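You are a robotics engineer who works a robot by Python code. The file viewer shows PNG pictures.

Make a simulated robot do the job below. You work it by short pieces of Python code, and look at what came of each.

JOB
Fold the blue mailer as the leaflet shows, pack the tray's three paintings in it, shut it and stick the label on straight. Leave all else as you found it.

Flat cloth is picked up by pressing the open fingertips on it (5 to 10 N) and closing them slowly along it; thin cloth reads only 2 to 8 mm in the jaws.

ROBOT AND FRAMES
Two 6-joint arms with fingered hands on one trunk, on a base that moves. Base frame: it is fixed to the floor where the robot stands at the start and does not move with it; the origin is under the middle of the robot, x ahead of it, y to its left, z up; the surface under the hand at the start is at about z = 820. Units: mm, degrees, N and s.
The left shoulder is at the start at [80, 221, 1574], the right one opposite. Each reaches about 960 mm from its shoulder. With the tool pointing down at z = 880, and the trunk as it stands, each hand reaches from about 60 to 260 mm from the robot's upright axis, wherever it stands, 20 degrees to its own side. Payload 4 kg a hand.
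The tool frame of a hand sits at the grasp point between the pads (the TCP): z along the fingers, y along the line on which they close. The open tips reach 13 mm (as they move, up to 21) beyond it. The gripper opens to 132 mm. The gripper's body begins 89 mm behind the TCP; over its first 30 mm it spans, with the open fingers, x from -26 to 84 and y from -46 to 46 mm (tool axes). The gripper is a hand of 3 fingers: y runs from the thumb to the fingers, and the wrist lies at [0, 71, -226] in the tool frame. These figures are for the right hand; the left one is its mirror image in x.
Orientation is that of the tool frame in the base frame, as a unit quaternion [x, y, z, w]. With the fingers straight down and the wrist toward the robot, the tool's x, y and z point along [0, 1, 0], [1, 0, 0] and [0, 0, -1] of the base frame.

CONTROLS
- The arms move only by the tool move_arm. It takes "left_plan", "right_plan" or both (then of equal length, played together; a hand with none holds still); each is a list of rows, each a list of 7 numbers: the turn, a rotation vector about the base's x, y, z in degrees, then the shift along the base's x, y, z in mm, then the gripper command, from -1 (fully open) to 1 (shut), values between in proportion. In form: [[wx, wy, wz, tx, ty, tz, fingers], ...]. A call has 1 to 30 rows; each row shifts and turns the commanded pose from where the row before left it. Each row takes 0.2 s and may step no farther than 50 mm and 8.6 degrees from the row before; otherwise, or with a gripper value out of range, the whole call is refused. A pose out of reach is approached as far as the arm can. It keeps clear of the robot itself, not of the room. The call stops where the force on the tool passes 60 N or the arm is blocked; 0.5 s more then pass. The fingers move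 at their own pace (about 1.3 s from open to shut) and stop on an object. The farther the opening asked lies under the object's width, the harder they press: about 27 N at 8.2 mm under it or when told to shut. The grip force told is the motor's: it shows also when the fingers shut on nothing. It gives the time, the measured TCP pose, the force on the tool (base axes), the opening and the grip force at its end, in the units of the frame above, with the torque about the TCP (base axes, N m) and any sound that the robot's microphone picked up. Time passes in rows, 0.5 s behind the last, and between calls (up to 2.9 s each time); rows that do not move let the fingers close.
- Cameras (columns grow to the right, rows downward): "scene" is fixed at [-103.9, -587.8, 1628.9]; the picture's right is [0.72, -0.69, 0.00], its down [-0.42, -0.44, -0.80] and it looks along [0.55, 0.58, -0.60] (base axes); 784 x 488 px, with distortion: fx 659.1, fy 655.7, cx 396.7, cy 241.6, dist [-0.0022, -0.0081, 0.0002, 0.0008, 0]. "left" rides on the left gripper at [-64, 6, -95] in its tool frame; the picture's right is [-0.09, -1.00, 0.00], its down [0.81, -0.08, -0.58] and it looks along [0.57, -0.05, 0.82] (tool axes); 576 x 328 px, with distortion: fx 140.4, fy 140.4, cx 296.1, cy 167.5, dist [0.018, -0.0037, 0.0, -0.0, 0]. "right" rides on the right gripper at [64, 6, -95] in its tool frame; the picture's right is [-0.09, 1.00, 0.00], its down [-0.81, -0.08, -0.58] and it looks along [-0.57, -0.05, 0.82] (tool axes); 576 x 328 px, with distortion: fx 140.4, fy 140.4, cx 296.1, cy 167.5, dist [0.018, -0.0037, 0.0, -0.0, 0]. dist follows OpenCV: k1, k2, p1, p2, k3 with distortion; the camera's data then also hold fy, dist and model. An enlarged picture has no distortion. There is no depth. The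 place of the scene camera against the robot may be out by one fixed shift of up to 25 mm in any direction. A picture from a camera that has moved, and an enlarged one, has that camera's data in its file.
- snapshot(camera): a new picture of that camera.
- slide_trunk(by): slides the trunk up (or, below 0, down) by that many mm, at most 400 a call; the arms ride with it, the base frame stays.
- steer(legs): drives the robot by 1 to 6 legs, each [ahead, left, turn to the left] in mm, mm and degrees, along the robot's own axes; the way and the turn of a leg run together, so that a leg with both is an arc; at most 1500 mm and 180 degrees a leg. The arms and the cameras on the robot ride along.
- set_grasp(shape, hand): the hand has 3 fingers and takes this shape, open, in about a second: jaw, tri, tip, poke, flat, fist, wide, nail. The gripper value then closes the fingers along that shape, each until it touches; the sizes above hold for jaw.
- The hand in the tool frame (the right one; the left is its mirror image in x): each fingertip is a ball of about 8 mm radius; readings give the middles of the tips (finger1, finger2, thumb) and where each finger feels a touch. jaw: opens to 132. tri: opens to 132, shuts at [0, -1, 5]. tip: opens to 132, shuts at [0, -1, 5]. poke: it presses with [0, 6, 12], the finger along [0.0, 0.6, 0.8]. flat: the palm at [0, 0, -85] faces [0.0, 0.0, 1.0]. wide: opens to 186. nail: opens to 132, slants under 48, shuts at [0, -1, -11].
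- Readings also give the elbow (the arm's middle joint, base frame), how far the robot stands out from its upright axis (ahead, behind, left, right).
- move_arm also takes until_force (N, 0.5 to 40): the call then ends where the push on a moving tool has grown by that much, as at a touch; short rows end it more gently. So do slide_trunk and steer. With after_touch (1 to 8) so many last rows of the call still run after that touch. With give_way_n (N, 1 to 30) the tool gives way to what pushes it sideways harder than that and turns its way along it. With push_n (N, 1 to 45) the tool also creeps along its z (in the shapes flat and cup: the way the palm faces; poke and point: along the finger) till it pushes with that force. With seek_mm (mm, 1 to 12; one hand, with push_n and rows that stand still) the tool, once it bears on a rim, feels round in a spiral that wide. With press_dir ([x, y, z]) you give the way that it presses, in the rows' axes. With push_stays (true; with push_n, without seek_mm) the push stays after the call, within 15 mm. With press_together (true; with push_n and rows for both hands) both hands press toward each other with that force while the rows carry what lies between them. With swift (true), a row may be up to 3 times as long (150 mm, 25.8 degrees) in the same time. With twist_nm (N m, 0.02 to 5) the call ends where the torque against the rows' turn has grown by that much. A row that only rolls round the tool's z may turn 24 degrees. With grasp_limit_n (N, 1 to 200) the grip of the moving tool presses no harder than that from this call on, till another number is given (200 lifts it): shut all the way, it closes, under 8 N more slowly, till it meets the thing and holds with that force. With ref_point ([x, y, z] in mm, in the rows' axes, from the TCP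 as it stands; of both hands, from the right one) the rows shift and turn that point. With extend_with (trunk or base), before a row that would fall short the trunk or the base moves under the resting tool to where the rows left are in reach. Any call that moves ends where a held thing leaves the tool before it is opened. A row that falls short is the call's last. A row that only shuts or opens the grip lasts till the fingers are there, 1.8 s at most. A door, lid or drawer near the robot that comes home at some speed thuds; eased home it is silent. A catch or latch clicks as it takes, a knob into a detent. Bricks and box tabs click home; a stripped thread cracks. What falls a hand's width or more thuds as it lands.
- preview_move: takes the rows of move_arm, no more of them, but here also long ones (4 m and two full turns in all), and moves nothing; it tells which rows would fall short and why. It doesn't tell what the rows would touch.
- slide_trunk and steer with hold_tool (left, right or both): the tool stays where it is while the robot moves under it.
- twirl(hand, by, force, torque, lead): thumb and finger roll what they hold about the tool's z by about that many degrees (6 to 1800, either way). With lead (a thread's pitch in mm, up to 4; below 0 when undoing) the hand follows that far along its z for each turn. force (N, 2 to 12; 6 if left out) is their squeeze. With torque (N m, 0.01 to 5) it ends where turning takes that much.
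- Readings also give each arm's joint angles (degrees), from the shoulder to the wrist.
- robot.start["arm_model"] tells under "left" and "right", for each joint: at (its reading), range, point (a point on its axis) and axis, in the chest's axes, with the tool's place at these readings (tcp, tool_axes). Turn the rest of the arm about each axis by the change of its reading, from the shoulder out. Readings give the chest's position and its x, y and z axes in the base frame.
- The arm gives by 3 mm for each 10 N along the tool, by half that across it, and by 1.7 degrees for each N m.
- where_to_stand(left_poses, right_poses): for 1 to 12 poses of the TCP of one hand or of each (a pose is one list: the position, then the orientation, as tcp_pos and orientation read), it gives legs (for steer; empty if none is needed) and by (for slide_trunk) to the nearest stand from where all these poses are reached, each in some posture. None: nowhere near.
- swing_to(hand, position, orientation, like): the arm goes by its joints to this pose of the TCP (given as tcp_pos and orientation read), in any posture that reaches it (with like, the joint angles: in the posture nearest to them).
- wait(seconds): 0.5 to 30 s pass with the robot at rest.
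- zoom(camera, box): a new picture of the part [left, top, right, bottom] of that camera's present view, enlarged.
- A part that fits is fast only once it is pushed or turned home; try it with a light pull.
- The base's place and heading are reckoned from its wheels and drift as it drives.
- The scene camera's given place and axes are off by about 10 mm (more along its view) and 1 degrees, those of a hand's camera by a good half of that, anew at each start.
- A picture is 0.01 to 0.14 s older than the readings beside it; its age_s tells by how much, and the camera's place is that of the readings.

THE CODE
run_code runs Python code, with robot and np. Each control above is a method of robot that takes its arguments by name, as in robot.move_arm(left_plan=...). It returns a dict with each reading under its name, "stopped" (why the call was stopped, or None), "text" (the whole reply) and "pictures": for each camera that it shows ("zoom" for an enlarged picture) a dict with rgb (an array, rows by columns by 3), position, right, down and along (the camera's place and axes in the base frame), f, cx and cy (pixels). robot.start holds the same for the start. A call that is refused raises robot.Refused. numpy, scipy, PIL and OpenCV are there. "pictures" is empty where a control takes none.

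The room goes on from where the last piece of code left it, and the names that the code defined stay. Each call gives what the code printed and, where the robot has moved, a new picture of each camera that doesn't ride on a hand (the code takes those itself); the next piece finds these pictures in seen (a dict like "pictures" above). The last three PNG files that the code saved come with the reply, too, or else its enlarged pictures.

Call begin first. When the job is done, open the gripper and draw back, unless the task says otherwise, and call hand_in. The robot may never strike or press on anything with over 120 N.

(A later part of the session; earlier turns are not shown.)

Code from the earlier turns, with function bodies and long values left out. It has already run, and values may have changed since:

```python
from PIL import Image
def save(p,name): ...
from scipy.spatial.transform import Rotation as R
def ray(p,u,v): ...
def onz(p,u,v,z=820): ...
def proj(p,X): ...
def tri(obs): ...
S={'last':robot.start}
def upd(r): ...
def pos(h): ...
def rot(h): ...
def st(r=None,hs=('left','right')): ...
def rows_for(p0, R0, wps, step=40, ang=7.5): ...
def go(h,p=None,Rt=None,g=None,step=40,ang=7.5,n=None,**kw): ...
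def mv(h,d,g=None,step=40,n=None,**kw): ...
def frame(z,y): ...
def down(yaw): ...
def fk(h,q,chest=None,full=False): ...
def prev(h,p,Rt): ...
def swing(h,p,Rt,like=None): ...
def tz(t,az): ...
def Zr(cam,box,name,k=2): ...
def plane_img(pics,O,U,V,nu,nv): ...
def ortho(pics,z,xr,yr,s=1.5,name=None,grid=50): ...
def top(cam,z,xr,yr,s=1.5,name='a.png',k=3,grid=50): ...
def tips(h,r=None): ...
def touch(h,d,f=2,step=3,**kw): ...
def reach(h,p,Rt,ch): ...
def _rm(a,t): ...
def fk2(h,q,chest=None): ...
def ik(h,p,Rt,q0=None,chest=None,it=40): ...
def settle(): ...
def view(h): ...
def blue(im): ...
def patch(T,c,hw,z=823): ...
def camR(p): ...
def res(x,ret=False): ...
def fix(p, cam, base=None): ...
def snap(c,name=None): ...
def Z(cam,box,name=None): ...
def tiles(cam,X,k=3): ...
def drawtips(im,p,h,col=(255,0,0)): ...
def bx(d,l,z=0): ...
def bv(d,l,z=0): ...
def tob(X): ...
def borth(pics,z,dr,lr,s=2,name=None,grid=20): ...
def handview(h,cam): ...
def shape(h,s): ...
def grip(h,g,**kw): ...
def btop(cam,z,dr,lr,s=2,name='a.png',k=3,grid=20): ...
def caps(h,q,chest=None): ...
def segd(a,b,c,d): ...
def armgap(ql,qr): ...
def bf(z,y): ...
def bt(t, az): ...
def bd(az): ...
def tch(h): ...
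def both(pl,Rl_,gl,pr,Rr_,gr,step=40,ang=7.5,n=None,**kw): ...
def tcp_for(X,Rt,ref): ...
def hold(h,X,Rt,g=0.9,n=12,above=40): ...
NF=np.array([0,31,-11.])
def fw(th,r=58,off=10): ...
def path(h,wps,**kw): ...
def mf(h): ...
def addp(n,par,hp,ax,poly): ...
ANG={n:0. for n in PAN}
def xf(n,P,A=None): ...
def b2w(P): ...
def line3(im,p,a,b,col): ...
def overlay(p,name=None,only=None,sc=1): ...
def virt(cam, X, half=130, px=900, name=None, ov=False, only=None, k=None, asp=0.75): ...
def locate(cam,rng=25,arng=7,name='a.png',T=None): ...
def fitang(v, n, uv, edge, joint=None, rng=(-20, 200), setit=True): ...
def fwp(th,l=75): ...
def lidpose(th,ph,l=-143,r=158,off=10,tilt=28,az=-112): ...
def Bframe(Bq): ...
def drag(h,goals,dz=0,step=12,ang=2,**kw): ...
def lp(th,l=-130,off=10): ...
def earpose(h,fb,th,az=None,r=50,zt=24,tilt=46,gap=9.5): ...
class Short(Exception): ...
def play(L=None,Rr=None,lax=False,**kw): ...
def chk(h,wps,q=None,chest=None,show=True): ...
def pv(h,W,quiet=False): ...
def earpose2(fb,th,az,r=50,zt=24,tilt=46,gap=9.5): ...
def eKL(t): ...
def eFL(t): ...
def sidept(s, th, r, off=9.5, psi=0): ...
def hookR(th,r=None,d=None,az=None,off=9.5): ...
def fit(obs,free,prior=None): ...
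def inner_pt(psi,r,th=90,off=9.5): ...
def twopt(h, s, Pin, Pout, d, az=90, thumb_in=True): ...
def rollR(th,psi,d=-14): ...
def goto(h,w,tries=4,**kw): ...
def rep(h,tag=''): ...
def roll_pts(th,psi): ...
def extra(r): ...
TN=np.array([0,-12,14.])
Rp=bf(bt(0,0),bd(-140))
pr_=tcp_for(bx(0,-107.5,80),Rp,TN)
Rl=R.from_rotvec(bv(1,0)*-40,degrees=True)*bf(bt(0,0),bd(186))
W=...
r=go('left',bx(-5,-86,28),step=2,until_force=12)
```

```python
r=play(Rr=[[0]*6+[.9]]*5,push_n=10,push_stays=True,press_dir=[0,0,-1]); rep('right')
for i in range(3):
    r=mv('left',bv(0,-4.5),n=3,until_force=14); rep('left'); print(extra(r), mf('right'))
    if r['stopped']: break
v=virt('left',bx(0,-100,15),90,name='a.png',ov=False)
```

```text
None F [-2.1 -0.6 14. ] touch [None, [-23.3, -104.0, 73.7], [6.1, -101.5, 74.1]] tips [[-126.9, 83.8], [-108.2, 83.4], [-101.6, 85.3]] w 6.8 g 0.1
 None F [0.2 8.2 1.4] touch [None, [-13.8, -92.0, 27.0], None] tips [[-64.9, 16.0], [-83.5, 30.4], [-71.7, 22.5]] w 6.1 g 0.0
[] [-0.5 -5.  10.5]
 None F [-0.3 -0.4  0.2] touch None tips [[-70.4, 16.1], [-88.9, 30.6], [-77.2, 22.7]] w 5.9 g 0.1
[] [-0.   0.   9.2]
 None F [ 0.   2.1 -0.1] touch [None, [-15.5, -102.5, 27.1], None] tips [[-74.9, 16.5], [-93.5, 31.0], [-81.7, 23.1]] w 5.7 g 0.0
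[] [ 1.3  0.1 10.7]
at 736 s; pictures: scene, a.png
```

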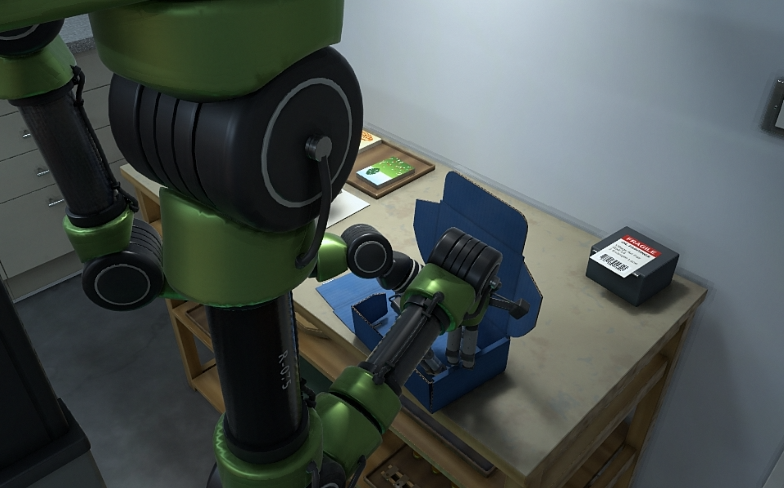

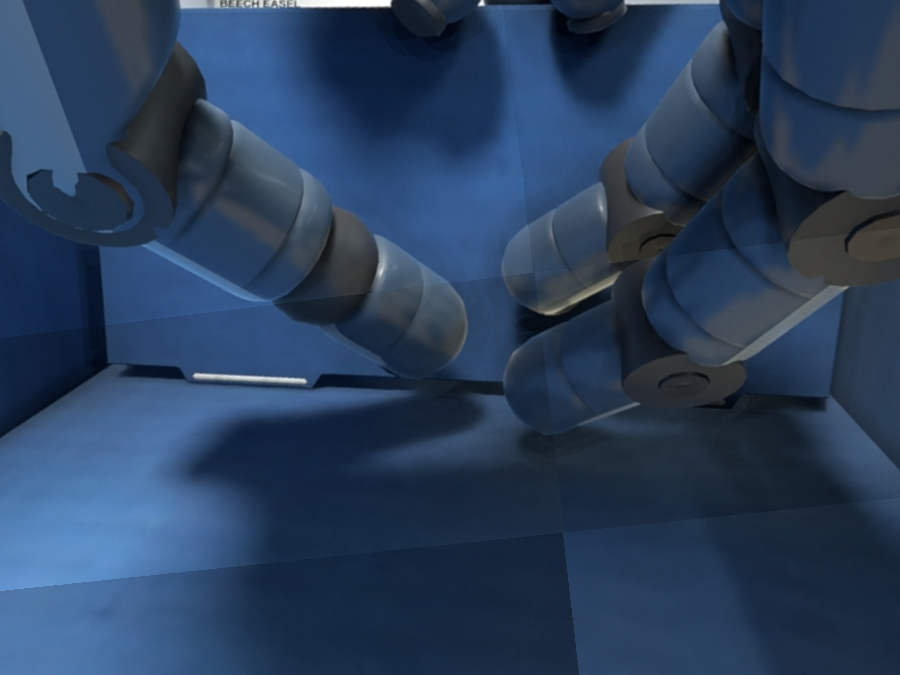

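```python
mv('right',[0,0,30],step=10)
Rh=bf(bt(0,0),bd(186))
path('left',[(bx(-5,-30,32),Rl,.9,None),(bx(-6,35,36),Rh,.9,None)],step=12,ang=5)
r=touch('left',[0,0,-22],2,3)
r=play(L=[[0]*6+[.9]]*4,push_n=18,push_stays=True,press_dir=[0,0,-1]); print(r['left_force'],tch('left'))
go('right',bx(-15,-150,120),bf(bt(12,85),bd(265)),g=0.1,step=15)
v=virt('left',bx(0,-120,30),130,name='a.png',ov=False)
v2=virt('right',bx(0,-90,50),150,name='b.png',ov=False)
v1=virt('scene',bx(0,0,60),200,name='c.png',ov=False)
```

```text
[-4.0, 4.9, 20.0] [[-14.3, 46.0, 3.1], [-14.0, 23.5, 3.0], [8.3, 37.6, 3.0]]
at 748 s; pictures: scene, a.png, b.png, c.png
```

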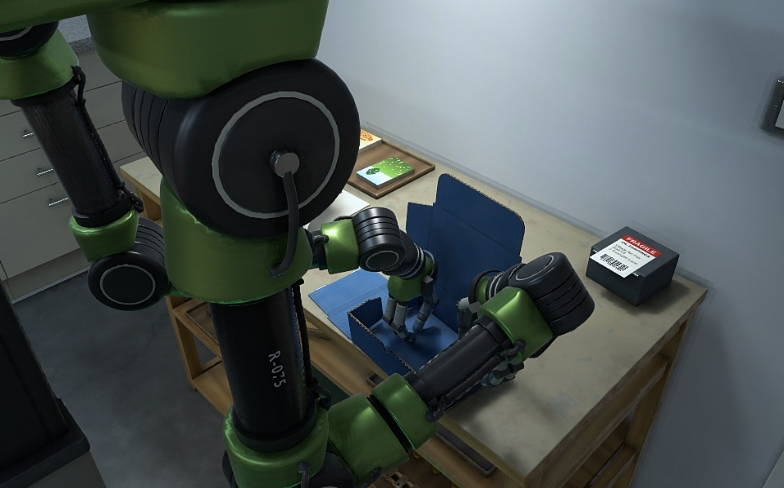

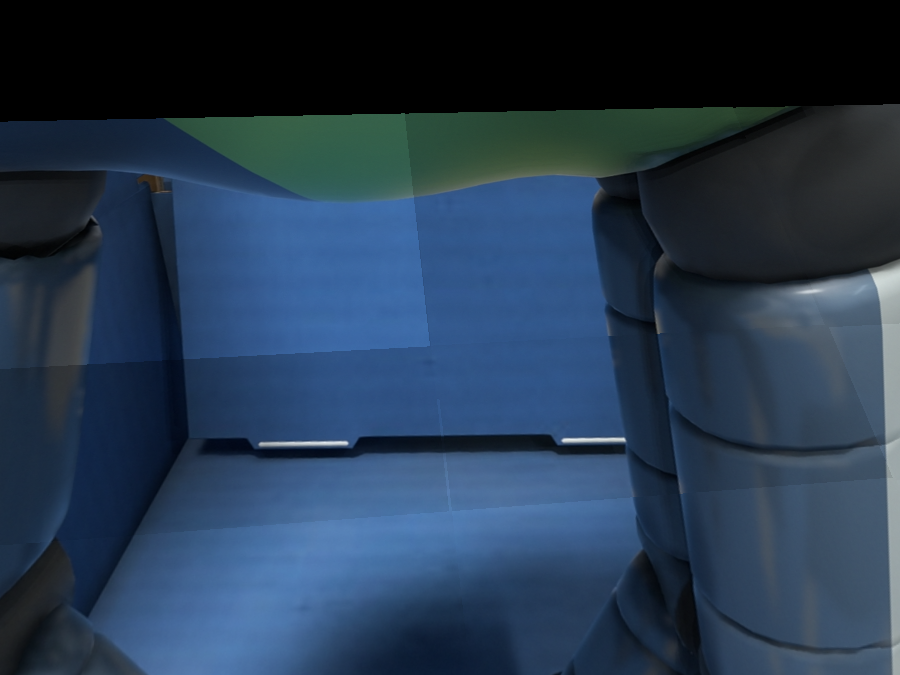

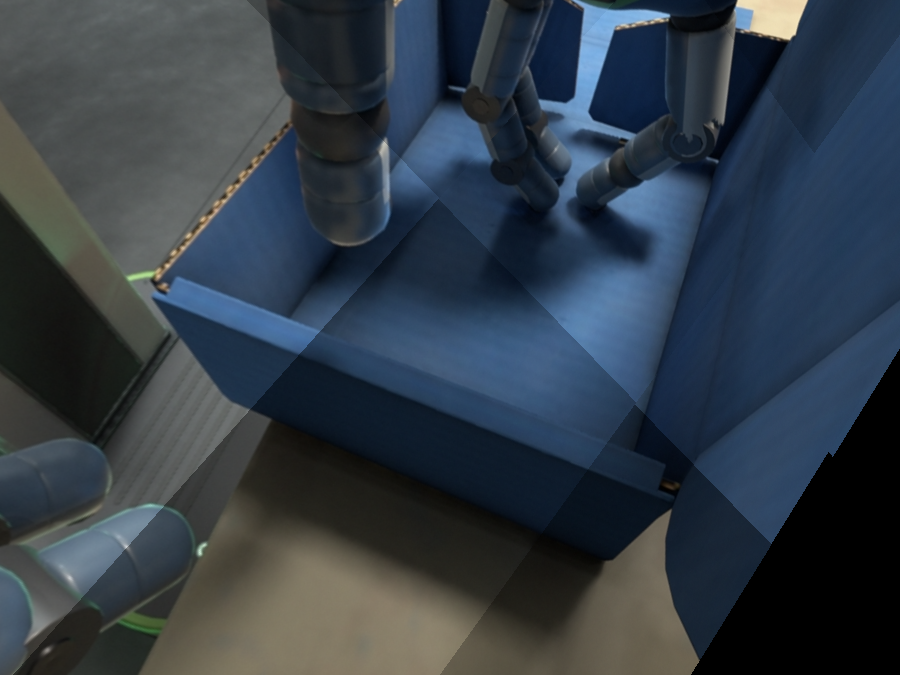

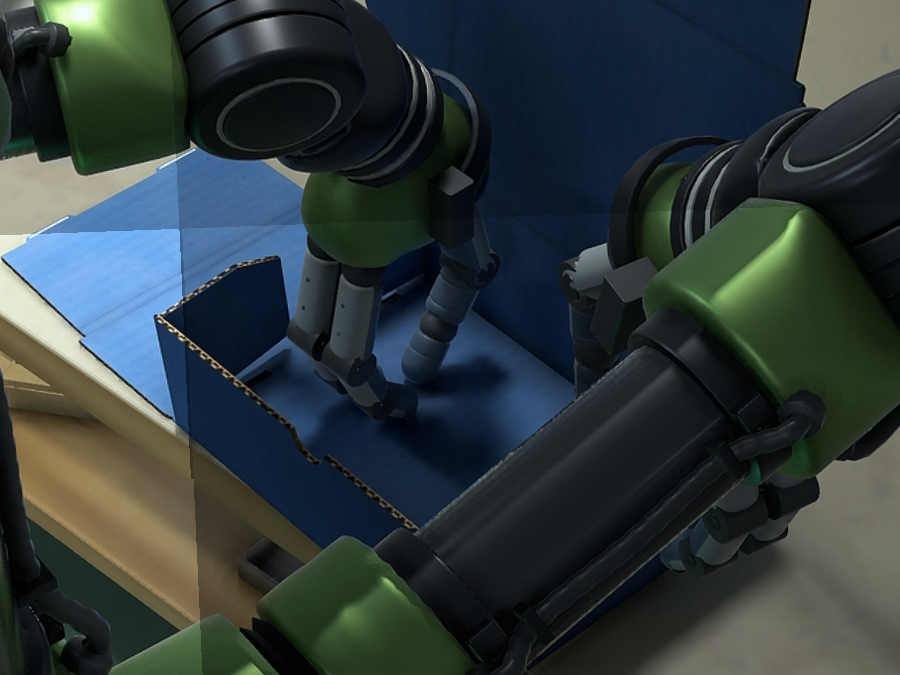

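```python
ANG.update(SR=89,PR=75,IR=90,K=88,F=88)
fit([(v2,'SR',(79,-180.5),(673,498)),(v2,'SR',(-79,-180.5),(154,297)),(v2,'IR',(74.5,-187,0),(663,466)),(v2,'IR',(-74.5,-187,0),(177,278)),(v2,'SR',(79,-109,0),(610,559)),(v2,'F',(-148,-106),(158,285)),(v1,'F',(-148,106),(158,318)),(v1,'IL',(-71.5,256.5,3),(2,257)),(v1,'SL',(-79,180.5,3),(80,341)),(v,'IR',(28,-256.5,0),(359,437)),(v,'IR',(-28,-256.5,0),(552,434)),(v,'IR',(71.5,-256.5,0),(190,438)),(v1,'FL',(-130,178.5),(278,258))],['x','y','a','F','SR','PR','IR','FL'])
print(xf('SR',[[0,-180.5,1.5]]),xf('IR',[[0,-187,1.5],[0,-260,1.5]]))
overlay(v2,'b.png');
```

```text
{'x': 462.8, 'y': -30.8, 'a': -4.1, 'F': 86.5, 'SR': 89.9, 'PR': 70.7, 'IR': 95.4, 'FL': 86.3} res [0.8 0.5 0.9 0.1 3.7 1.5 2.9 2.1 1.8 1.9 0.4 1.1 0.7]
[[   0.  -109.1   73. ]] [[   0.  -103.    75.2]
 [   0.   -85.4    4.3]]
at 748 s; pictures: b.png
```

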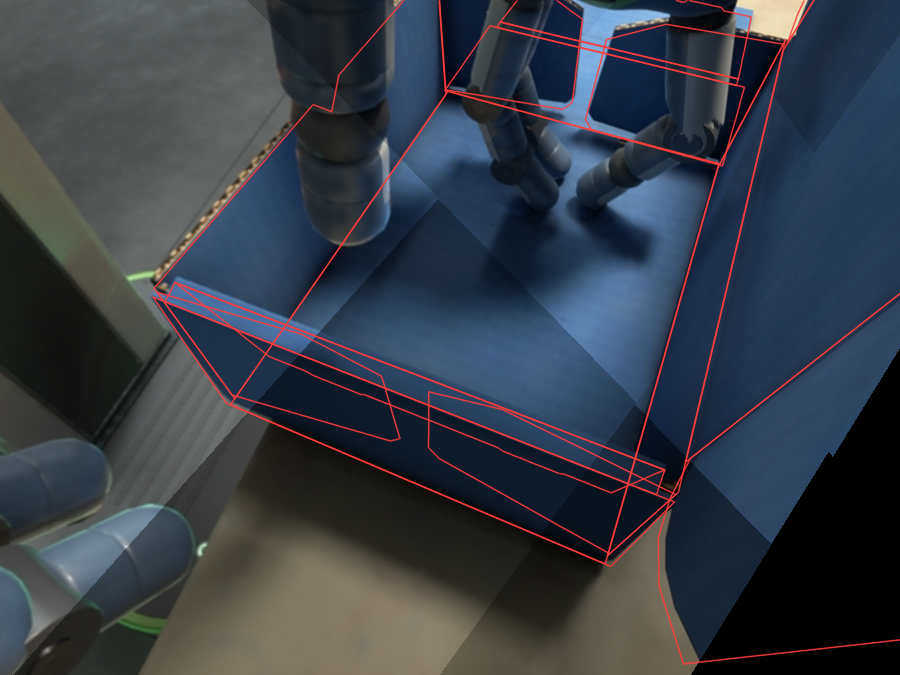

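```python
def pin(h,s,w,z=26,d=-14,uo=-9.5,az=88): return twopt(h,s,np.array([uo+w+17,z]),np.array([uo,z]),d,az=az)
p,Rt,g,_=pin('right',-1,38,uo=-14)
path('right',[(p+[0,0,75],Rt,g,None)],step=15)
r=path('right',[(p,Rt,g,None)],step=10,until_force=4); rep('right'); assert not r['stopped']
for w in (28,22,17,13,8):
    goto('right',pin('right',-1,w,uo=-9.5 if w>9 else -8.5),step=3,grasp_limit_n=25); rep('right',w); print(extra(S['mv']))
v=virt('left',bx(35,-100,8),50,name='a.png',k=6)
```

```text
None F [-0.2 -0.3  0.1] touch None tips [[-121.8, 25.1], [-120.4, 25.5], [-66.2, 25.5]] w 39.6 g 0.2
28 None F [-0.2  0.  -0.1] touch None tips [[-117.5, 23.1], [-117.8, 23.2], [-72.9, 24.1]] w 28.0 g 0.0
[]
22 None F [-0.2 -0.6 -0.5] touch None tips [[-117.2, 28.3], [-115.4, 28.8], [-82.2, 29.8]] w 18.9 g 0.2
[]
17 None F [-0.   0.4 -0.1] touch None tips [[-118.9, 24.7], [-117.5, 24.6], [-83.8, 26.1]] w 15.7 g 0.0
[]
13 None F [-0.1  1.8  0.4] touch [None, None, [-14.0, -96.2, 25.2]] tips [[-120.6, 26.2], [-119.3, 25.9], [-88.1, 27.4]] w 14.2 g 0.0
[]
8 None F [0.8 2.4 0.2] touch [[-2.9, -108.2, 27.1], [-25.1, -108.4, 26.4], [-13.4, -99.3, 27.2]] tips [[-114.8, 26.9], [-114.3, 27.3], [-92.2, 27.6]] w 11.5 g 12.8
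[]
at 762 s; pictures: scene, a.png
```

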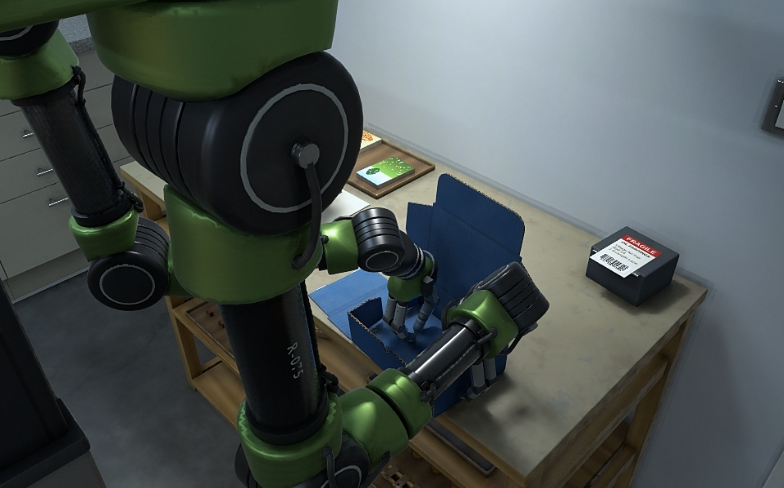

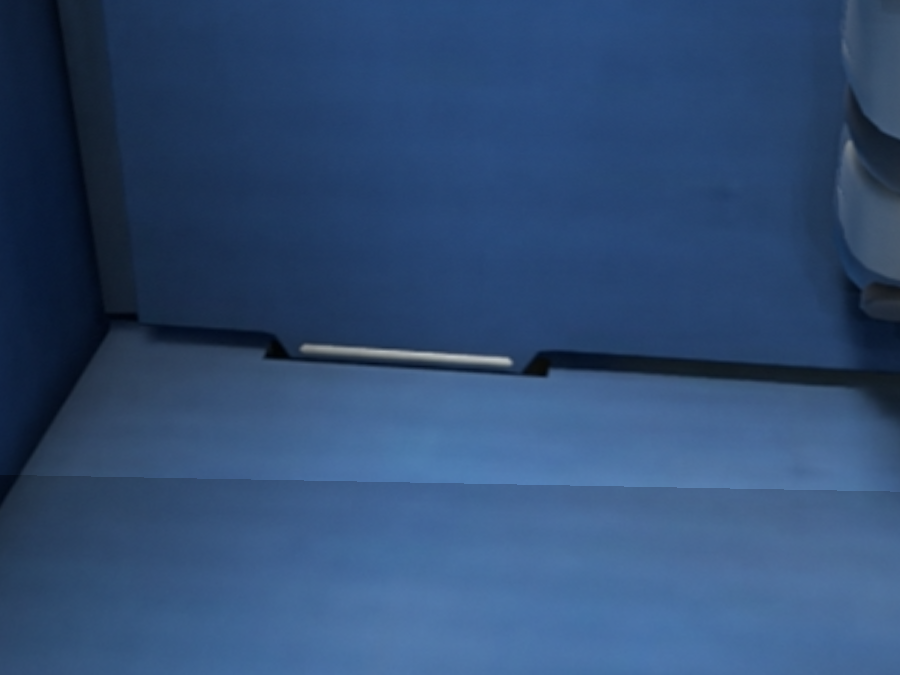

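```python
r=mv('right',[0,0,-3],n=3,until_force=14); rep('right','down'); print(extra(r))
ims=[virt('left',bx(35,-100,8),36,px=560,k=6,asp=.5)['rgb']]
for w in (13,18,26):
    r=grip('right',1-w/66); rep('right',w); print(extra(r))
    v=virt('left',bx(35,-100,8),36,px=560,k=6,asp=.5); ims.append(v['rgb'])
Image.fromarray(np.vstack([np.hstack(ims[:2]),np.hstack(ims[2:])])).save('a.png')
```

```text
down None F [0.2 2.8 5.3] touch [[-2.5, -107.9, 24.4], [-25.2, -108.8, 25.5], [-13.0, -99.4, 26.0]] tips [[-114.0, 24.2], [-115.0, 25.1], [-92.4, 25.7]] w 11.3 g 11.7
[]
13 None F [0.4 0.5 0.9] touch [None, [-26.8, -108.0, 24.8], [-14.0, -98.5, 25.4]] tips [[-115.0, 24.8], [-116.4, 24.3], [-90.7, 25.0]] w 12.5 g 0.0
[]
18 None F [-0.1  0.3 -0.1] touch None tips [[-121.7, 23.5], [-121.3, 22.9], [-86.5, 24.6]] w 18.4 g 0.0
[]
26 None F [ 0.1  0.3 -0.3] touch None tips [[-126.2, 23.3], [-125.0, 22.9], [-82.3, 25.0]] w 26.4 g 0.1
[]
at 769 s; pictures: scene, a.png
```

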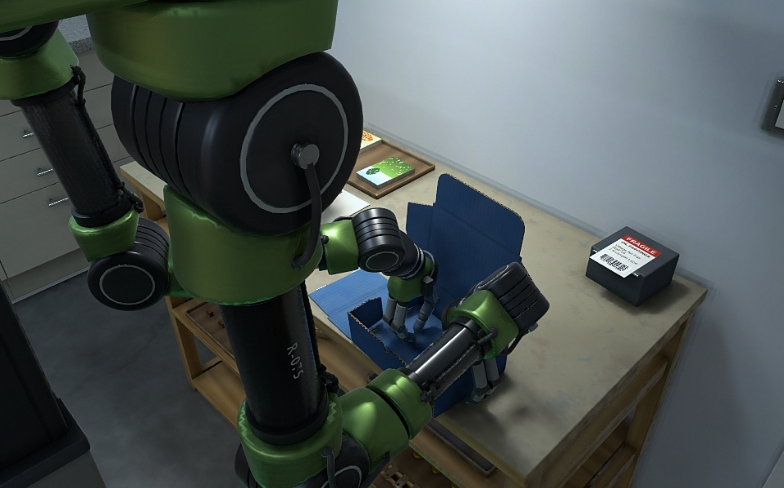

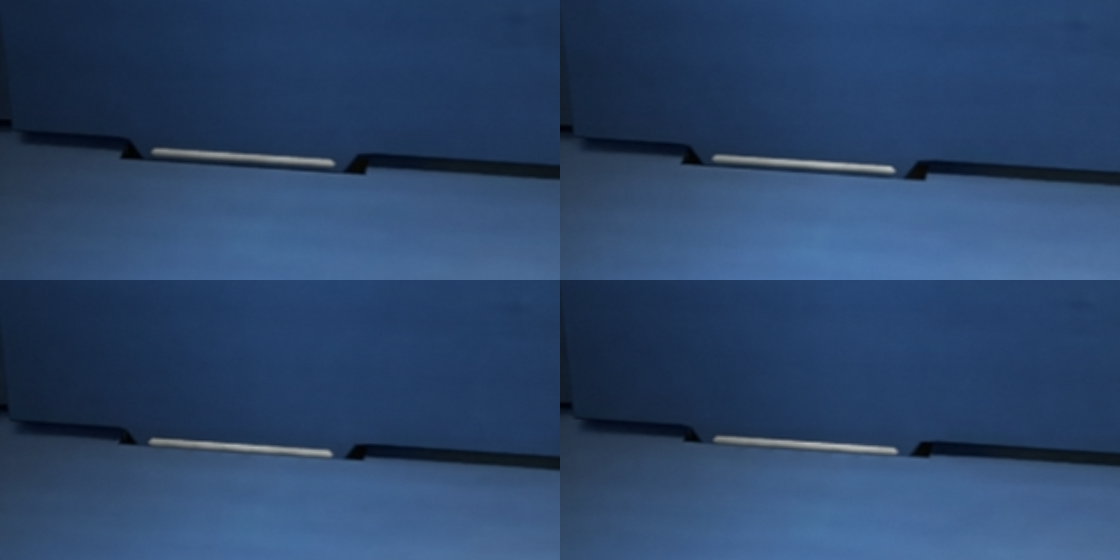

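```python
grip('right',0.45); mv('right',[0,0,80],step=15)
Rp=bf(bt(0,0),bd(-142))
pr_=tcp_for(bx(5,-102,77),Rp,TN)
chk('right',[(pr_+[0,0,20],Rp),(pr_,Rp)])
go('right',pr_+[0,0,22],Rp,g=.9,step=15); grip('right',.9)
go('right',pr_+[0,0,8],Rp); print(tob(tips('right')))
r=touch('right',[0,0,-14],3,1.5); rep('right','touch')
ims=[]
for n in (15,28,38):
    r=play(Rr=[[0]*6+[.9]]*6,push_n=n,push_stays=True,press_dir=[0,0,-1]); rep('right',n); print(extra(r))
    ims.append(virt('left',bx(35,-100,8),36,px=560,k=6,asp=.5)['rgb'])
r=mv('right',[0,0,15],step=5); print(extra(r))
ims.append(virt('left',bx(35,-100,8),36,px=560,k=6,asp=.5)['rgb'])
Image.fromarray(np.vstack([np.hstack(ims[:2]),np.hstack(ims[2:])])).save('a.png')
```

```text
[  -4. -109.  111.] [ -7.6  -8.1   0.  118.1  17.3 -73.9 154.3] 0.0
[  -4. -109.   91.] [ -7.6  -8.8   0.  115.3  17.6 -70.7 153.2] 0.0
[[  -6.7 -127.4   93.1]
 [ -22.1 -107.8   93.4]
 [   4.4 -104.4   94.8]]
!! ['heard: click, click']
touch stopped in row 10 (right hand): the force on the tool changed by as much as was asked; the commanded pose now lies on the row's line, as far along as the tool got F [-0.3  0.3  0.5] touch None tips [[-127.4, 84.7], [-107.7, 85.0], [-104.3, 86.4]] w 6.7 g 0.1
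15 None F [-0.4  0.5 13.2] touch [None, [-23.1, -103.3, 75.0], [3.2, -100.7, 75.0]] tips [[-126.4, 83.4], [-106.8, 83.7], [-102.1, 85.3]] w 6.8 g 0.0
[]
28 None F [-1.8  0.4 24.8] touch [None, [-20.8, -102.7, 74.2], [5.0, -102.7, 74.9]] tips [[-125.8, 83.4], [-106.2, 83.5], [-100.9, 85.4]] w 6.7 g 0.0
[]
38 None F [-2.9 -1.  35.4] touch [None, [-21.4, -104.4, 74.5], [6.1, -103.1, 75.1]] tips [[-125.7, 83.1], [-106.1, 83.2], [-100.8, 85.2]] w 7.1 g 0.0
[]
[]
at 787 s; pictures: scene, a.png
```

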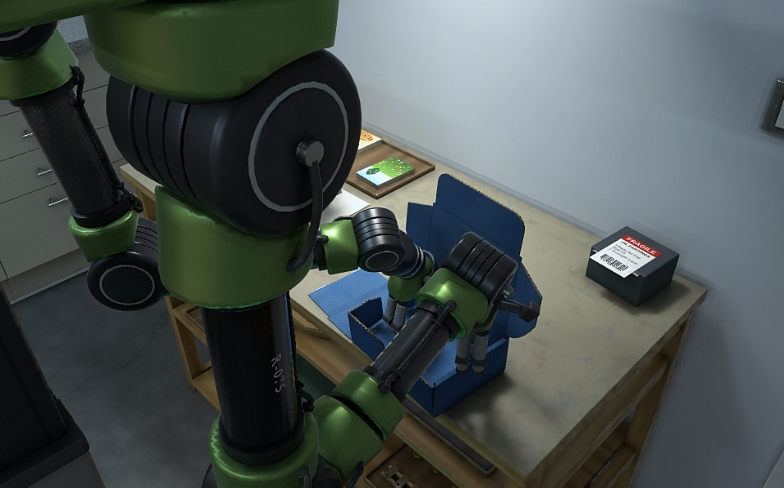

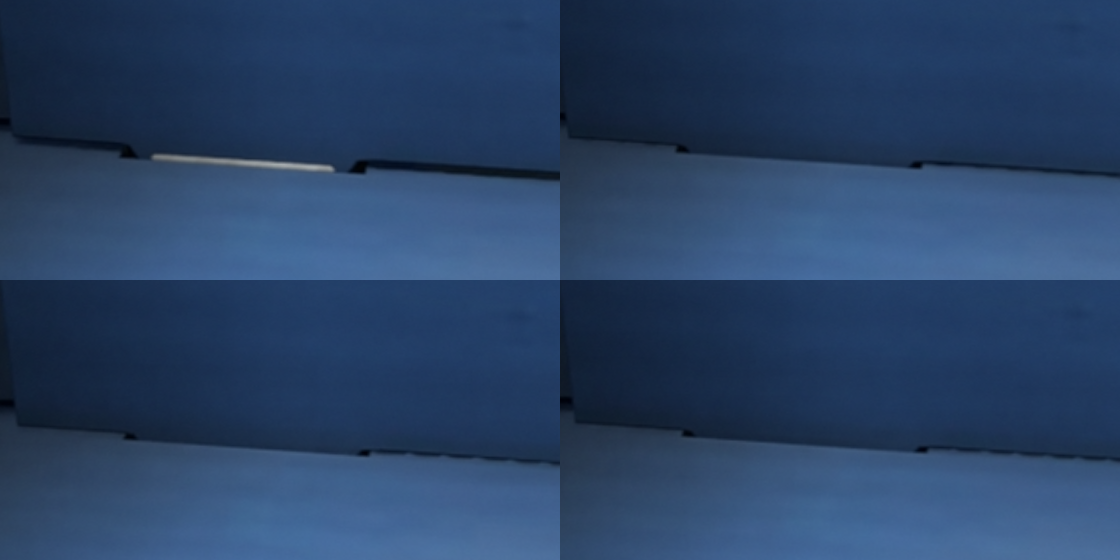

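```python
ANG.update(SR=90,PR=90,IR=90,K=89,F=89,FR=90,KR=90)
go('left',pos('left')+[0,0,100],step=20); go('left',bx(-30,170,135),bf(bt(0,0),bd(-150)),g=-0.3,step=20)
p,Rt,g,_=pin('right',-1,40,z=52,uo=-25,az=90)
path('right',[(p+[0,0,55],Rt,g,None),(p,Rt,g,None)],step=15)
grip('right',1,grasp_limit_n=20); rep('right')
r=drag('right',[(452,-42,6)],dz=0.5,step=8,ang=1.5); rep('right')
grip('right',0.4); mv('right',[0,0,60],step=15)
v=virt('left',bx(0,120,30),190,name='a.png',ov=True)
v2=virt('right',bx(0,-20,40),170,name='b.png',ov=True)
```

```text
None F [ 0.1 -0.1 -0. ] touch [[-6.2, -109.5, 48.6], [-30.3, -110.2, 49.1], [-16.8, -99.8, 50.1]] tips [[-114.4, 48.4], [-115.0, 50.0], [-93.9, 50.8]] w 7.0 g 19.9
 None F [ 0.1 -0.1 -0.1] touch [[-4.7, -107.6, 49.6], [-27.0, -107.0, 48.4], [-15.3, -97.1, 52.0]] tips [[-113.4, 49.0], [-112.3, 50.8], [-91.1, 51.6]] w 7.5 g 19.3
at 806 s; pictures: scene, a.png, b.png
```

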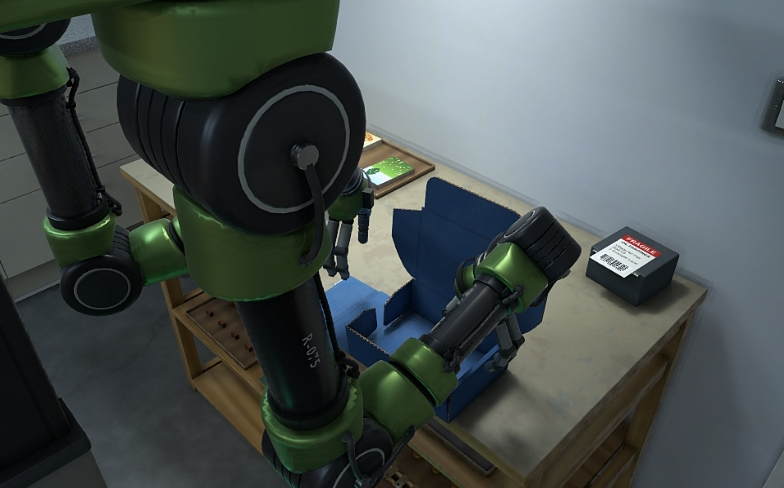

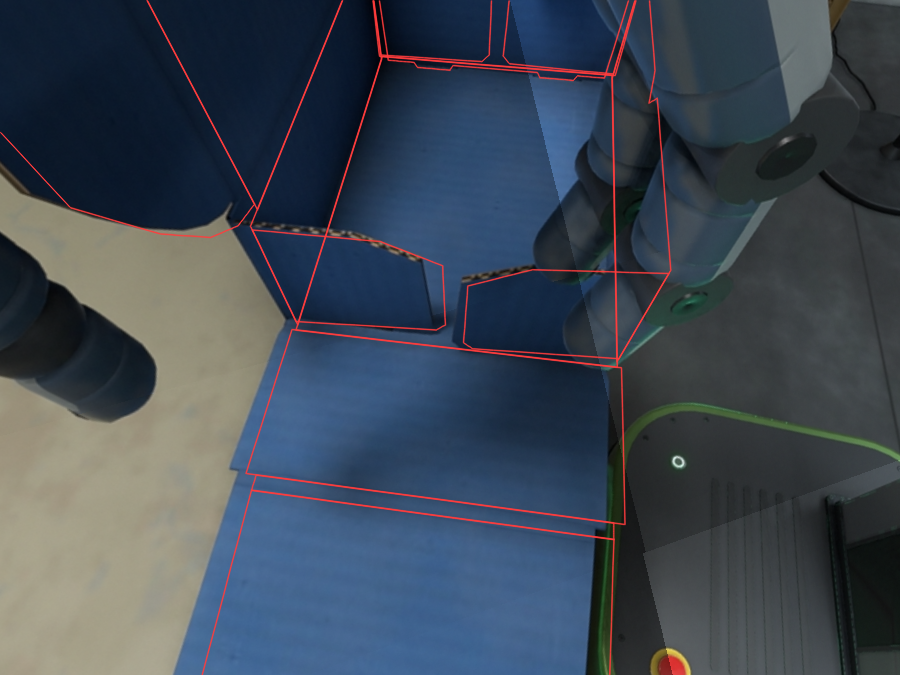

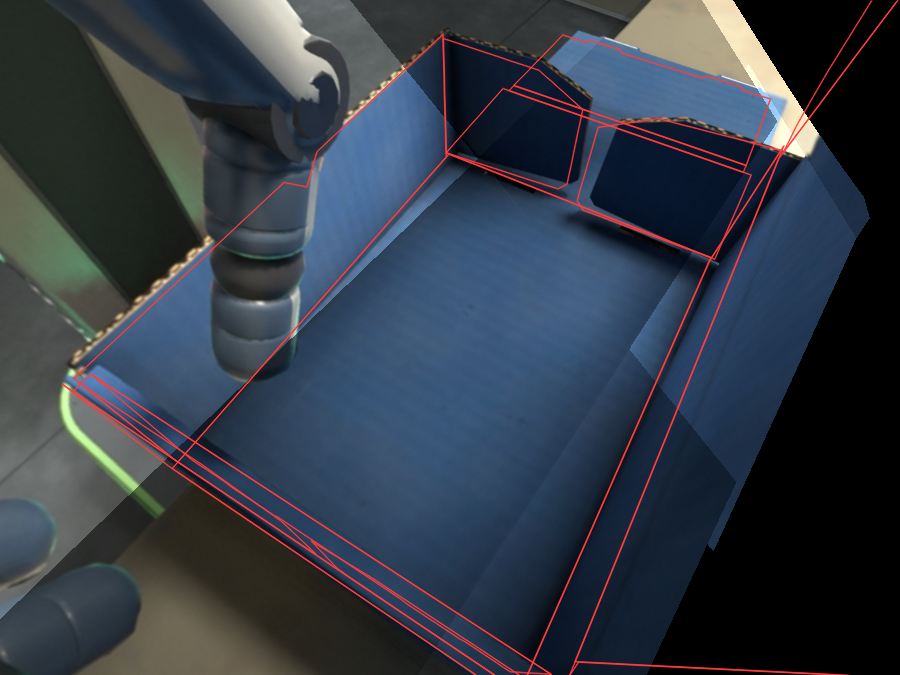

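```python
fit([(v,'SL',(79,180.5,3),(232,468)),(v,'SL',(-79,180.5,3),(607,522)),(v,'KL',(130,178.5),(421,259)),(v,'FL',(-130,178.5),(462,280)),(v,'K',(148,106),(230,220)),(v2,'F',(-148,106),(444,33)),(v2,'F',(-148,-106),(71,365)),(v2,'SR',(-79,-180.5),(65,381)),(v2,'IL',(-71.5,256.5,3),(577,32)),(v2,'IL',(71.5,256.5,3),(786,99)),(v2,'FL',(-130,178.5),(591,99)),(v2,'KL',(130,178.5),(615,124)),(v2,'K',(148,106),(803,156))],['x','y','a','F','K','FL','KL'])
print('corner',bx(-71.5,256.5),bx(-74.5,187))
NT=np.array([0,-31.7,-11.5])
def hookL(th,r=None,d=None,az=None,off=9.5):
    r=r or np.interp(th,[0,40],[130,124]); d=np.interp(th,[5,25],[-59,-20]) if d is None else d; az=np.interp(th,[5,40],[-70,-88]) if az is None else az
    l,z=sidept(1,th,r,off); Rt=bf(bt(32,az),bd(az)); return (tcp_for(bx(d,l,z),Rt,NT),Rt,.3,None)
def rollL(th,psi,d=-8): return twopt('left',1,*roll_pts(th,psi),d,az=92,thumb_in=False)
Rhr=bf(bt(10,90),bd(-145))
qh=chk('right',[(bx(0,-35,100),Rhr),(bx(0,-35,17),Rhr)])[-1]
Q=chk('left',[hookL(t) for t in (0,30,60,102)]+[rollL(*a) for a in [(55,0),(90,35),(90,90),(90,120),(90,150),(90,180)]]); print([armgap(q,qh) for q in Q])
print(bx(-59,239))
```

```text
{'x': 454.9, 'y': -41.5, 'a': 4.7, 'F': 85.2, 'K': 86.4, 'FL': 85.4, 'KL': 92.4} res [1.2 1.4 0.6 0.7 0.2 0.8 0.6 1.  2.1 1.7 1.  0.8 0.5]
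corner [362.4 208.2 820. ] [365.2 138.7 820. ]
[ -0. -35. 100.] [-10.7  -6.3   0.  112.6  27.7 -68.9 153.2] 0.0
[ -0. -35.  17.] [-10.7  -7.    0.   99.4  31.3 -56.8 145.5] 0.0
[-48. 208.  -1.] [ -0.7 -14.1   0.  105.   -7.2 -94.4 -64.9] 0.0
[-16. 190.  63.] [  -2.6   -6.9    0.   109.2   -7.9 -104.2  -77.4] 0.0
[-19. 146. 111.] [  -9.6   -4.1    0.   114.4   -8.2 -112.5  -76.7] 0.0
[-19.  60. 132.] [ -22.5    1.4    0.   112.1   -7.8 -115.   -64.1] 13.2
[ -8. 228.  94.] [   2.2   -3.9    0.   111.8  -11.5 -107.7  -93. ] 0.0
[ -8. 119. 118.] [ -15.     0.2    0.   111.6  -11.5 -114.8  -76.8] 0.0
[-8. 85. 76.] [ -19.9    0.8    0.   103.7  -11.1 -108.7  -70.5] 0.0
[-8. 86. 59.] [ -29.     5.5    0.    95.9  -26.9 -115.   -66.9] 0.2
[-8. 93. 44.] [ -33.2    8.5    0.    88.1  -35.8 -115.   -65.1] 15.1
[ -8. 105.  34.] [ -33.     8.2    0.    86.3  -37.6 -115.   -65. ] 10.4
[(214, 'wrist', 'palm'), (212, 'wrist', 'wrist'), (181, 'wrist', 'wrist'), (108, 'palm', 'palm'), (247, 'wrist', 'wrist'), (150, 'wrist', 'wrist'), (104, 'wrist', 'wrist'), (34, 'wrist', 'wrist'), (-4, 'wrist', 'wrist'), (-1, 'wrist', 'wrist')]
[376.3 191.8 820. ]
at 806 s; pictures: none, as the robot has not moved
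```

```python
def hookL(th,r=None,d=None,az=None,off=9.5):
    r=r or np.interp(th,[0,40],[128,124]); d=np.interp(th,[5,25],[-61,-30]) if d is None else d; az=np.interp(th,[5,40],[-58,-78]) if az is None else az
    l,z=sidept(1,th,r,off); Rt=bf(bt(28,az),bd(az+180)); return (tcp_for(bx(d,l,z),Rt,NF),Rt,.3,None)
def rollL(th,psi,d=-14): return twopt('left',1,*roll_pts(th,psi),d,az=85)
QLO=[10,-10,0,100,70,-85,95]
Q=chk('left',[hookL(t) for t in (0,30,60,102)]+[rollL(*a) for a in [(55,0),(90,35),(90,90),(90,120),(90,150),(90,180)]],QLO); print([armgap(q,qh) for q in Q])
def leafgap(h,q):
    t,A,P,Ax=fk2(h,q); C=caps(h,q)+[('tips',t+A@[0,60,0],t+A@[0,-60,0],25)]
    out=[]
    for n,a,b,r in C:
        X=a+(b-a)*np.linspace(0,1,8)[:,None]
        f=np.linspace(0,1,15); Ls=np.r_[np.array([514,0,820])+np.outer(f,[143,0,274]),np.array([703,0,820])+np.outer(f,[-46,0,274])]
        D=np.sqrt((X[:,None,0]-Ls[None,:,0])**2+(X[:,None,2]-Ls[None,:,2])**2+np.maximum(378-X[:,None,1],0)**2).min()
        out.append((round(D-r),n))
    return min(out)
print([leafgap('left',q) for q in Q])
p0=np.array([400,220,1000.]); q0,e=ik('left',p0,rot('left')); p1=np.array([390,200,990.]); R1=hookL(0)[1]; q1,e1=ik('left',p1,R1,QLO); print(q0,e,q1,e1)
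for f in np.linspace(0,1,9):
    q=q0+(q1-q0)*f; print(fk2('left',q)[0],leafgap('left',q),armgap(q,S['last']['right_joint angles']))
```

```text
[-44. 209.  -3.] [ 20.  -20.7   0.   99.1  70.6 -70.4  85.1] 0.0
[-20. 191.  61.] [ 16.7 -13.8   0.  104.5  67.9 -85.   93. ] 0.0
[-23. 147. 109.] [  8.7 -12.8   0.  111.8  67.  -86.  101.4] 0.0
[-23.  61. 130.] [ -7.8 -11.5   0.  114.1  62.  -72.9 111.8] 0.0
[-14. 229.  93.] [  23.1   -5.9    0.   102.1   69.9 -104.8   91.2] 0.0
[-14. 120. 118.] [  4.5  -8.4   0.  108.7  68.5 -88.9 101.6] 0.0
[-14.  86.  75.] [ -1.5  -8.2   0.  101.6  67.7 -80.9  97.5] 0.0
[-14.  87.  59.] [-10.8  -5.8   0.  103.8  47.9 -79.5 109.5] 0.0
[-14.  94.  44.] [-16.   -3.6   0.  102.   36.  -80.6 115.4] 0.0
[-14. 106.  34.] [-15.6  -3.7   0.  100.9  34.1 -80.9 114.8] 0.0
[(229, 'palm', 'palm'), (210, 'palm', 'palm'), (178, 'palm', 'palm'), (106, 'palm', 'palm'), (255, 'palm', 'palm'), (155, 'palm', 'palm'), (111, 'palm', 'palm'), (77, 'palm', 'palm'), (60, 'palm', 'palm'), (65, 'palm', 'palm')]
[(162, 'cam'), (175, 'cam'), (208, 'wrist'), (252, 'wrist'), (152, 'cam'), (193, 'wrist'), (196, 'wrist'), (231, 'wrist'), (252, 'wrist'), (247, 'wrist')]
[  -6.7  -13.2    0.   134.7  -20.3  -86.8 -152.6] 0.0012250929041619065 [ 28.5 -20.5   0.  128.1  66.6 -89.3 109.5] 0.013670130051944108
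[ 400.  220. 1000.] (165, 'tips') (267, 'wrist', 'palm')
[ 420.5  164.3 1000.4] (187, 'tips') (279, 'palm', 'palm')
[ 453.2  137.3 1025.1] (203, 'tips') (277, 'palm', 'palm')
[ 486.3  147.4 1052. ] (207, 'tips') (253, 'cam', 'palm')
[ 506.   184.8 1061.3] (200, 'tips') (248, 'cam', 'palm')
[ 503.   226.3 1045.6] (138, 'tips') (276, 'cam', 'palm')
[ 476.6  247.8 1014.3] (118, 'tips') (305, 'palm', 'palm')
[434.8 237.  988.4] (149, 'tips') (298, 'upper', 'upper')
[390. 200. 990.] (209, 'cam') (290, 'upper', 'upper')
at 806 s; pictures: none, as the robot has not moved
```

```python
p0=np.array([375,285,990.]); p1=np.array([370,265,980.]); 
q0,e=ik('left',p0,down(-135)); q1,e1=ik('left',p1,R1,QLO); print(q0,e,q1,e1)
for f in np.linspace(0,1,7):
    q=q0+(q1-q0)*f; print(fk2('left',q)[0],leafgap('left',q))
go('left',p0,down(-135),g=0.7,step=25)
r=swing('left',p1,R1,q1); settle(); st(None,['left'])
go('right',bx(-5,-45,115),Rhr,g=.9,step=20); grip('right',.9)
go('right',bx(0,-35,40),Rhr,step=15)
r=touch('right',[0,0,-28],2,3)
r=play(Rr=[[0]*6+[.9]]*4,push_n=18,push_stays=True,press_dir=[0,0,-1]); print(r['right_force'],tch('right'))
v=virt('left',bx(20,100,60),190,name='a.png',ov=True)
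```

```text
[   3.6  -16.3    0.   135.3  -25.2  -87.3 -144.6] 0.02159734220996239 [  43.1  -17.2    0.   123.9   70.4 -102.   103.5] 0.00038485366587167474
[375. 285. 990.] (147, 'tips')
[419.9 228.2 990.8] (144, 'tips')
[ 466.2  227.1 1018.2] (146, 'tips')
[ 486.3  270.4 1028.1] (133, 'tips')
[ 468.1  310.9 1005.5] (103, 'tips')
[422.4 308.7 975.6] (133, 'tips')
[370. 265. 980.] (203, 'cam')
left [370.7 264.5 978.6] y [-0.53, 0.71, -0.47] z [0.28, -0.37, -0.88] F [-0.3, -0.4, -0.4] w 19.5 g 0.1 J [43.6, -17.9, 0.0, 124.8, 70.5, -102.2, 103.3]
t 814.4 stopped None []
[-5.5, -0.9, 19.3] [[0.8, -50.6, 4.7], None, None]
at 825 s; pictures: scene, a.png
```

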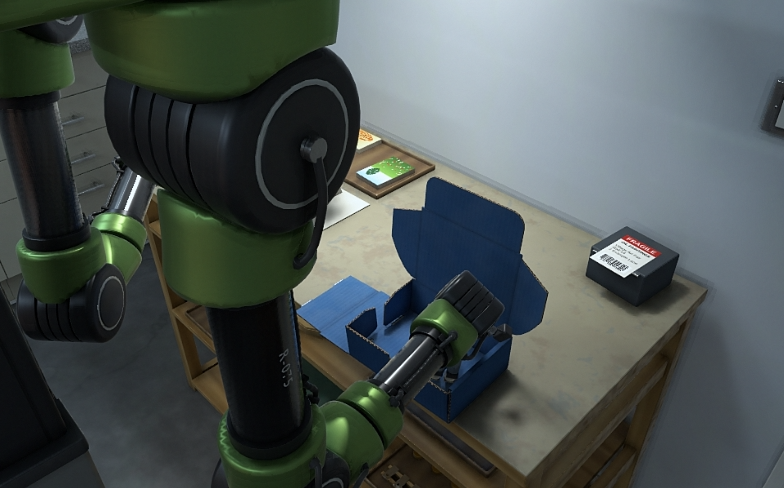

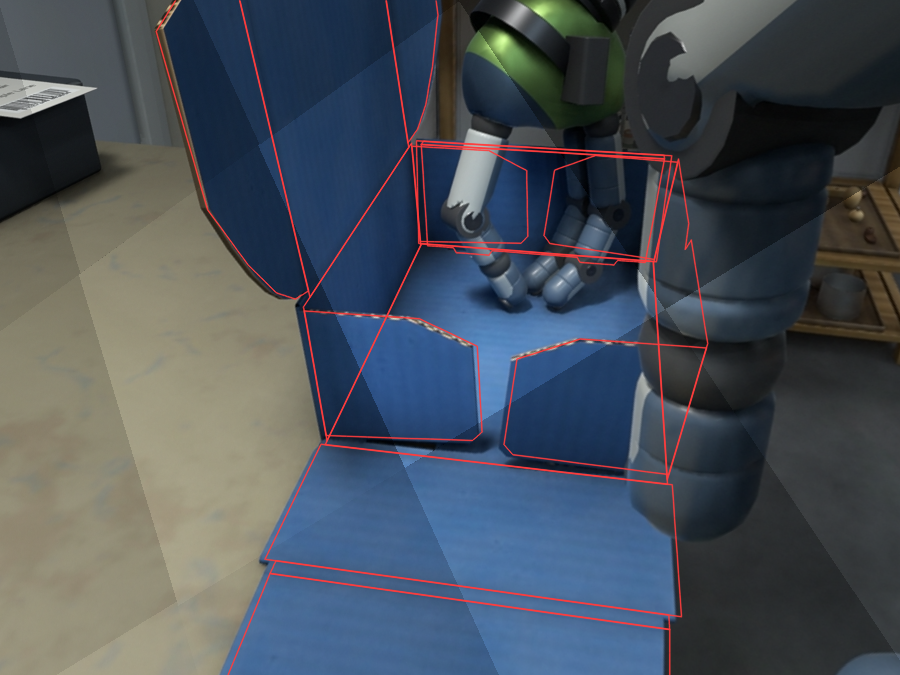

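```python
T=top('left',820,[330,460],[120,330],3,'a.png',grid=20)
shape('left','nail')
for az0,tl in [(-20,26),(-35,26),(-45,26)]:
    def hookL(th,r=None,d=None,az=None,off=9.5):
        r=r or np.interp(th,[0,40],[122,124]); d=np.interp(th,[5,25],[-65,-30]) if d is None else d; az=np.interp(th,[5,45],[az0,-78]) if az is None else az
        l,z=sidept(1,th,r,off); Rt=bf(bt(np.interp(th,[0,30],[tl,28]),az),bd(az+180)); return (tcp_for(bx(d,l,z),Rt,NF),Rt,.3,None)
    p,Rt,_,_=hookL(0,off=13)
    W=[(p+bv(-28,3,60),Rt,.3,None),(p+bv(-28,3,0),Rt,.3,None),(p,Rt,.3,None)]
    print(az0,(p+Rt.apply([[12,31,-11],[-12,31,-11]])).tolist())
    if pv('left',W+[hookL(t) for t in(25,45,70,102)]): break
```

```text
-20 [[367.85173368165806, 171.78012428118743, 808.5], [374.16977209063003, 194.93357738569767, 808.5]]
left hand would fall short: row 2, 3, 4, 5, 6, 7, 14, 15, 16 (row 2: the arm would meet the robot's body; short by 28.0 mm and 8.0 degrees; another posture of the arm reaches the last pose; with extend_with the robot looks for a place from which the rows are in reach)
-35 [[364.96309733912017, 172.99220600669852, 808.5], [377.05840843316787, 193.72149566018658, 808.5]]
left hand would fall short: row 2, 3, 4, 5, 6, 13 (row 2: the arm would meet the robot's body; short by 35.0 mm and 6.0 degrees; another posture of the arm reaches the last pose; with extend_with the robot looks for a place from which the rows are in reach)
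-45 [[363.25517312955856, 174.19983261574515, 808.5], [378.7663326427295, 192.51386905113995, 808.5]]
left hand would fall short: row 2, 3, 4, 5, 6 (row 2: the arm would meet the robot's body; short by 27.0 mm and 2.0 degrees; another posture of the arm reaches the last pose; with extend_with the robot looks for a place from which the rows are in reach)
at 826 s; pictures: scene, a.png
```

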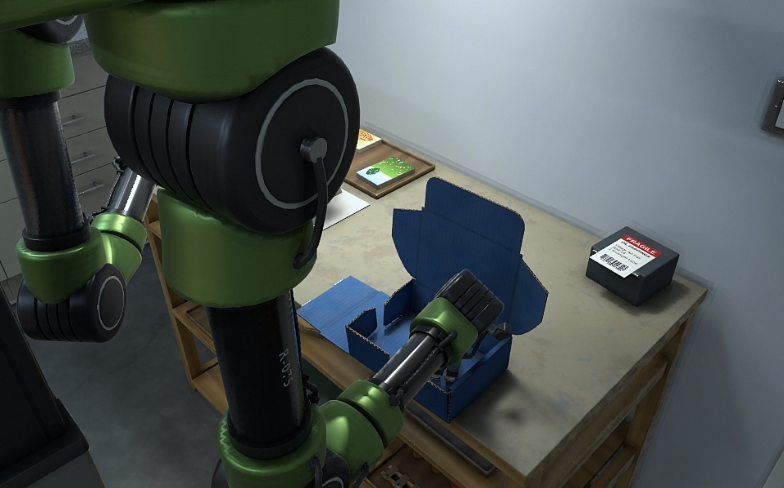

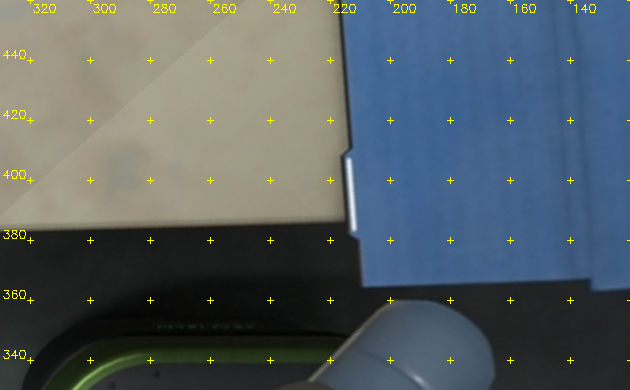

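```python
def hookL(th,r=None,d=None,az=None,off=9.5):
    r=r or np.interp(th,[0,40],[125,124]); d=np.interp(th,[8,28],[-73,-30]) if d is None else d; az=np.interp(th,[4,12],[-72,-84]) if az is None else az
    l,z=sidept(1,th,r,off); Rt=bf(bt(28,az),bd(az+180)); return (tcp_for(bx(d,l,z),Rt,NF),Rt,.3,None)
p,Rt,_,_=hookL(0,off=13)
W=[(p+bv(-4,44,60),Rt,.3,None),(p+bv(-4,44,0),Rt,.3,None),(p,Rt,.3,None)]
print((p+Rt.apply([[12,31,-11],[-12,31,-11]])).tolist())
assert pv('left',W+[hookL(t) for t in(12,25,45,70,102)])
path('left',W[:1],step=25); r=path('left',W[1:2],step=12,until_force=3); rep('left'); assert not r['stopped']
r=path('left',W[2:],step=8,until_force=3); rep('left'); print(tips('left'))
snap('left','left.png');
```

```text
[[351.72286464417135, 181.04795614142023, 808.4999999999999], [373.85780752168625, 190.32396303065622, 808.5]]
every row is in reach
 None F [-0.3  0.2  0.1] touch None tips [[280.5, -12.9], [272.5, -13.2], [223.5, 18.0]] w 45.8 g 0.1
 None F [-0.   0.1  0.1] touch None tips [[239.6, -12.4], [231.3, -12.6], [182.6, 18.7]] w 45.8 g 0.0
[[373.1 192.1 807.6]
 [350.4 182.  807.4]
 [383.4 135.9 838.7]]
at 835 s; pictures: scene, left.png
```

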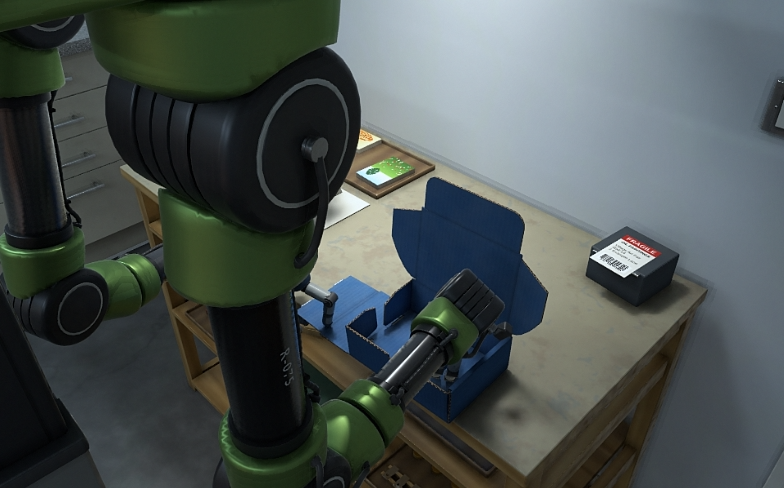

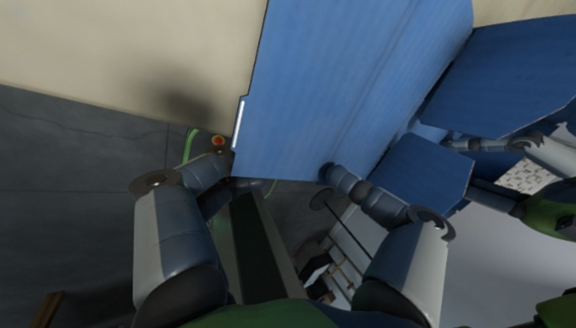

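```python
for seq in ([4,8,12],[16,20,25,30],list(range(35,71,5))):
    r=path('left',[hookL(t) for t in seq],step=10); rep('left',seq[-1])
ANG.update(SL=62,PL=8,IL=8)
overlay(snap('left'),'left.png',sc=2)
v1=virt('scene',bx(0,100,60),150,name='b.png',ov=True)
```

```text
12 None F [-0.5  0.4 -0.7] touch [[-52.7, 233.0, 24.3], None, None] tips [[235.0, 16.8], [232.0, 17.3], [178.5, 49.0]] w 46.3 g 0.0
30 None F [-0.7  0.8 -0.9] touch [None, [-43.6, 214.5, 57.6], None] tips [[221.5, 52.0], [218.8, 51.9], [165.4, 83.0]] w 46.0 g 0.1
70 None F [ 0.7  0.7 -0.5] touch [None, [-40.7, 152.3, 119.0], None] tips [[162.8, 117.3], [160.4, 117.0], [106.7, 148.0]] w 45.8 g 0.0
at 844 s; pictures: scene, left.png, b.png
```

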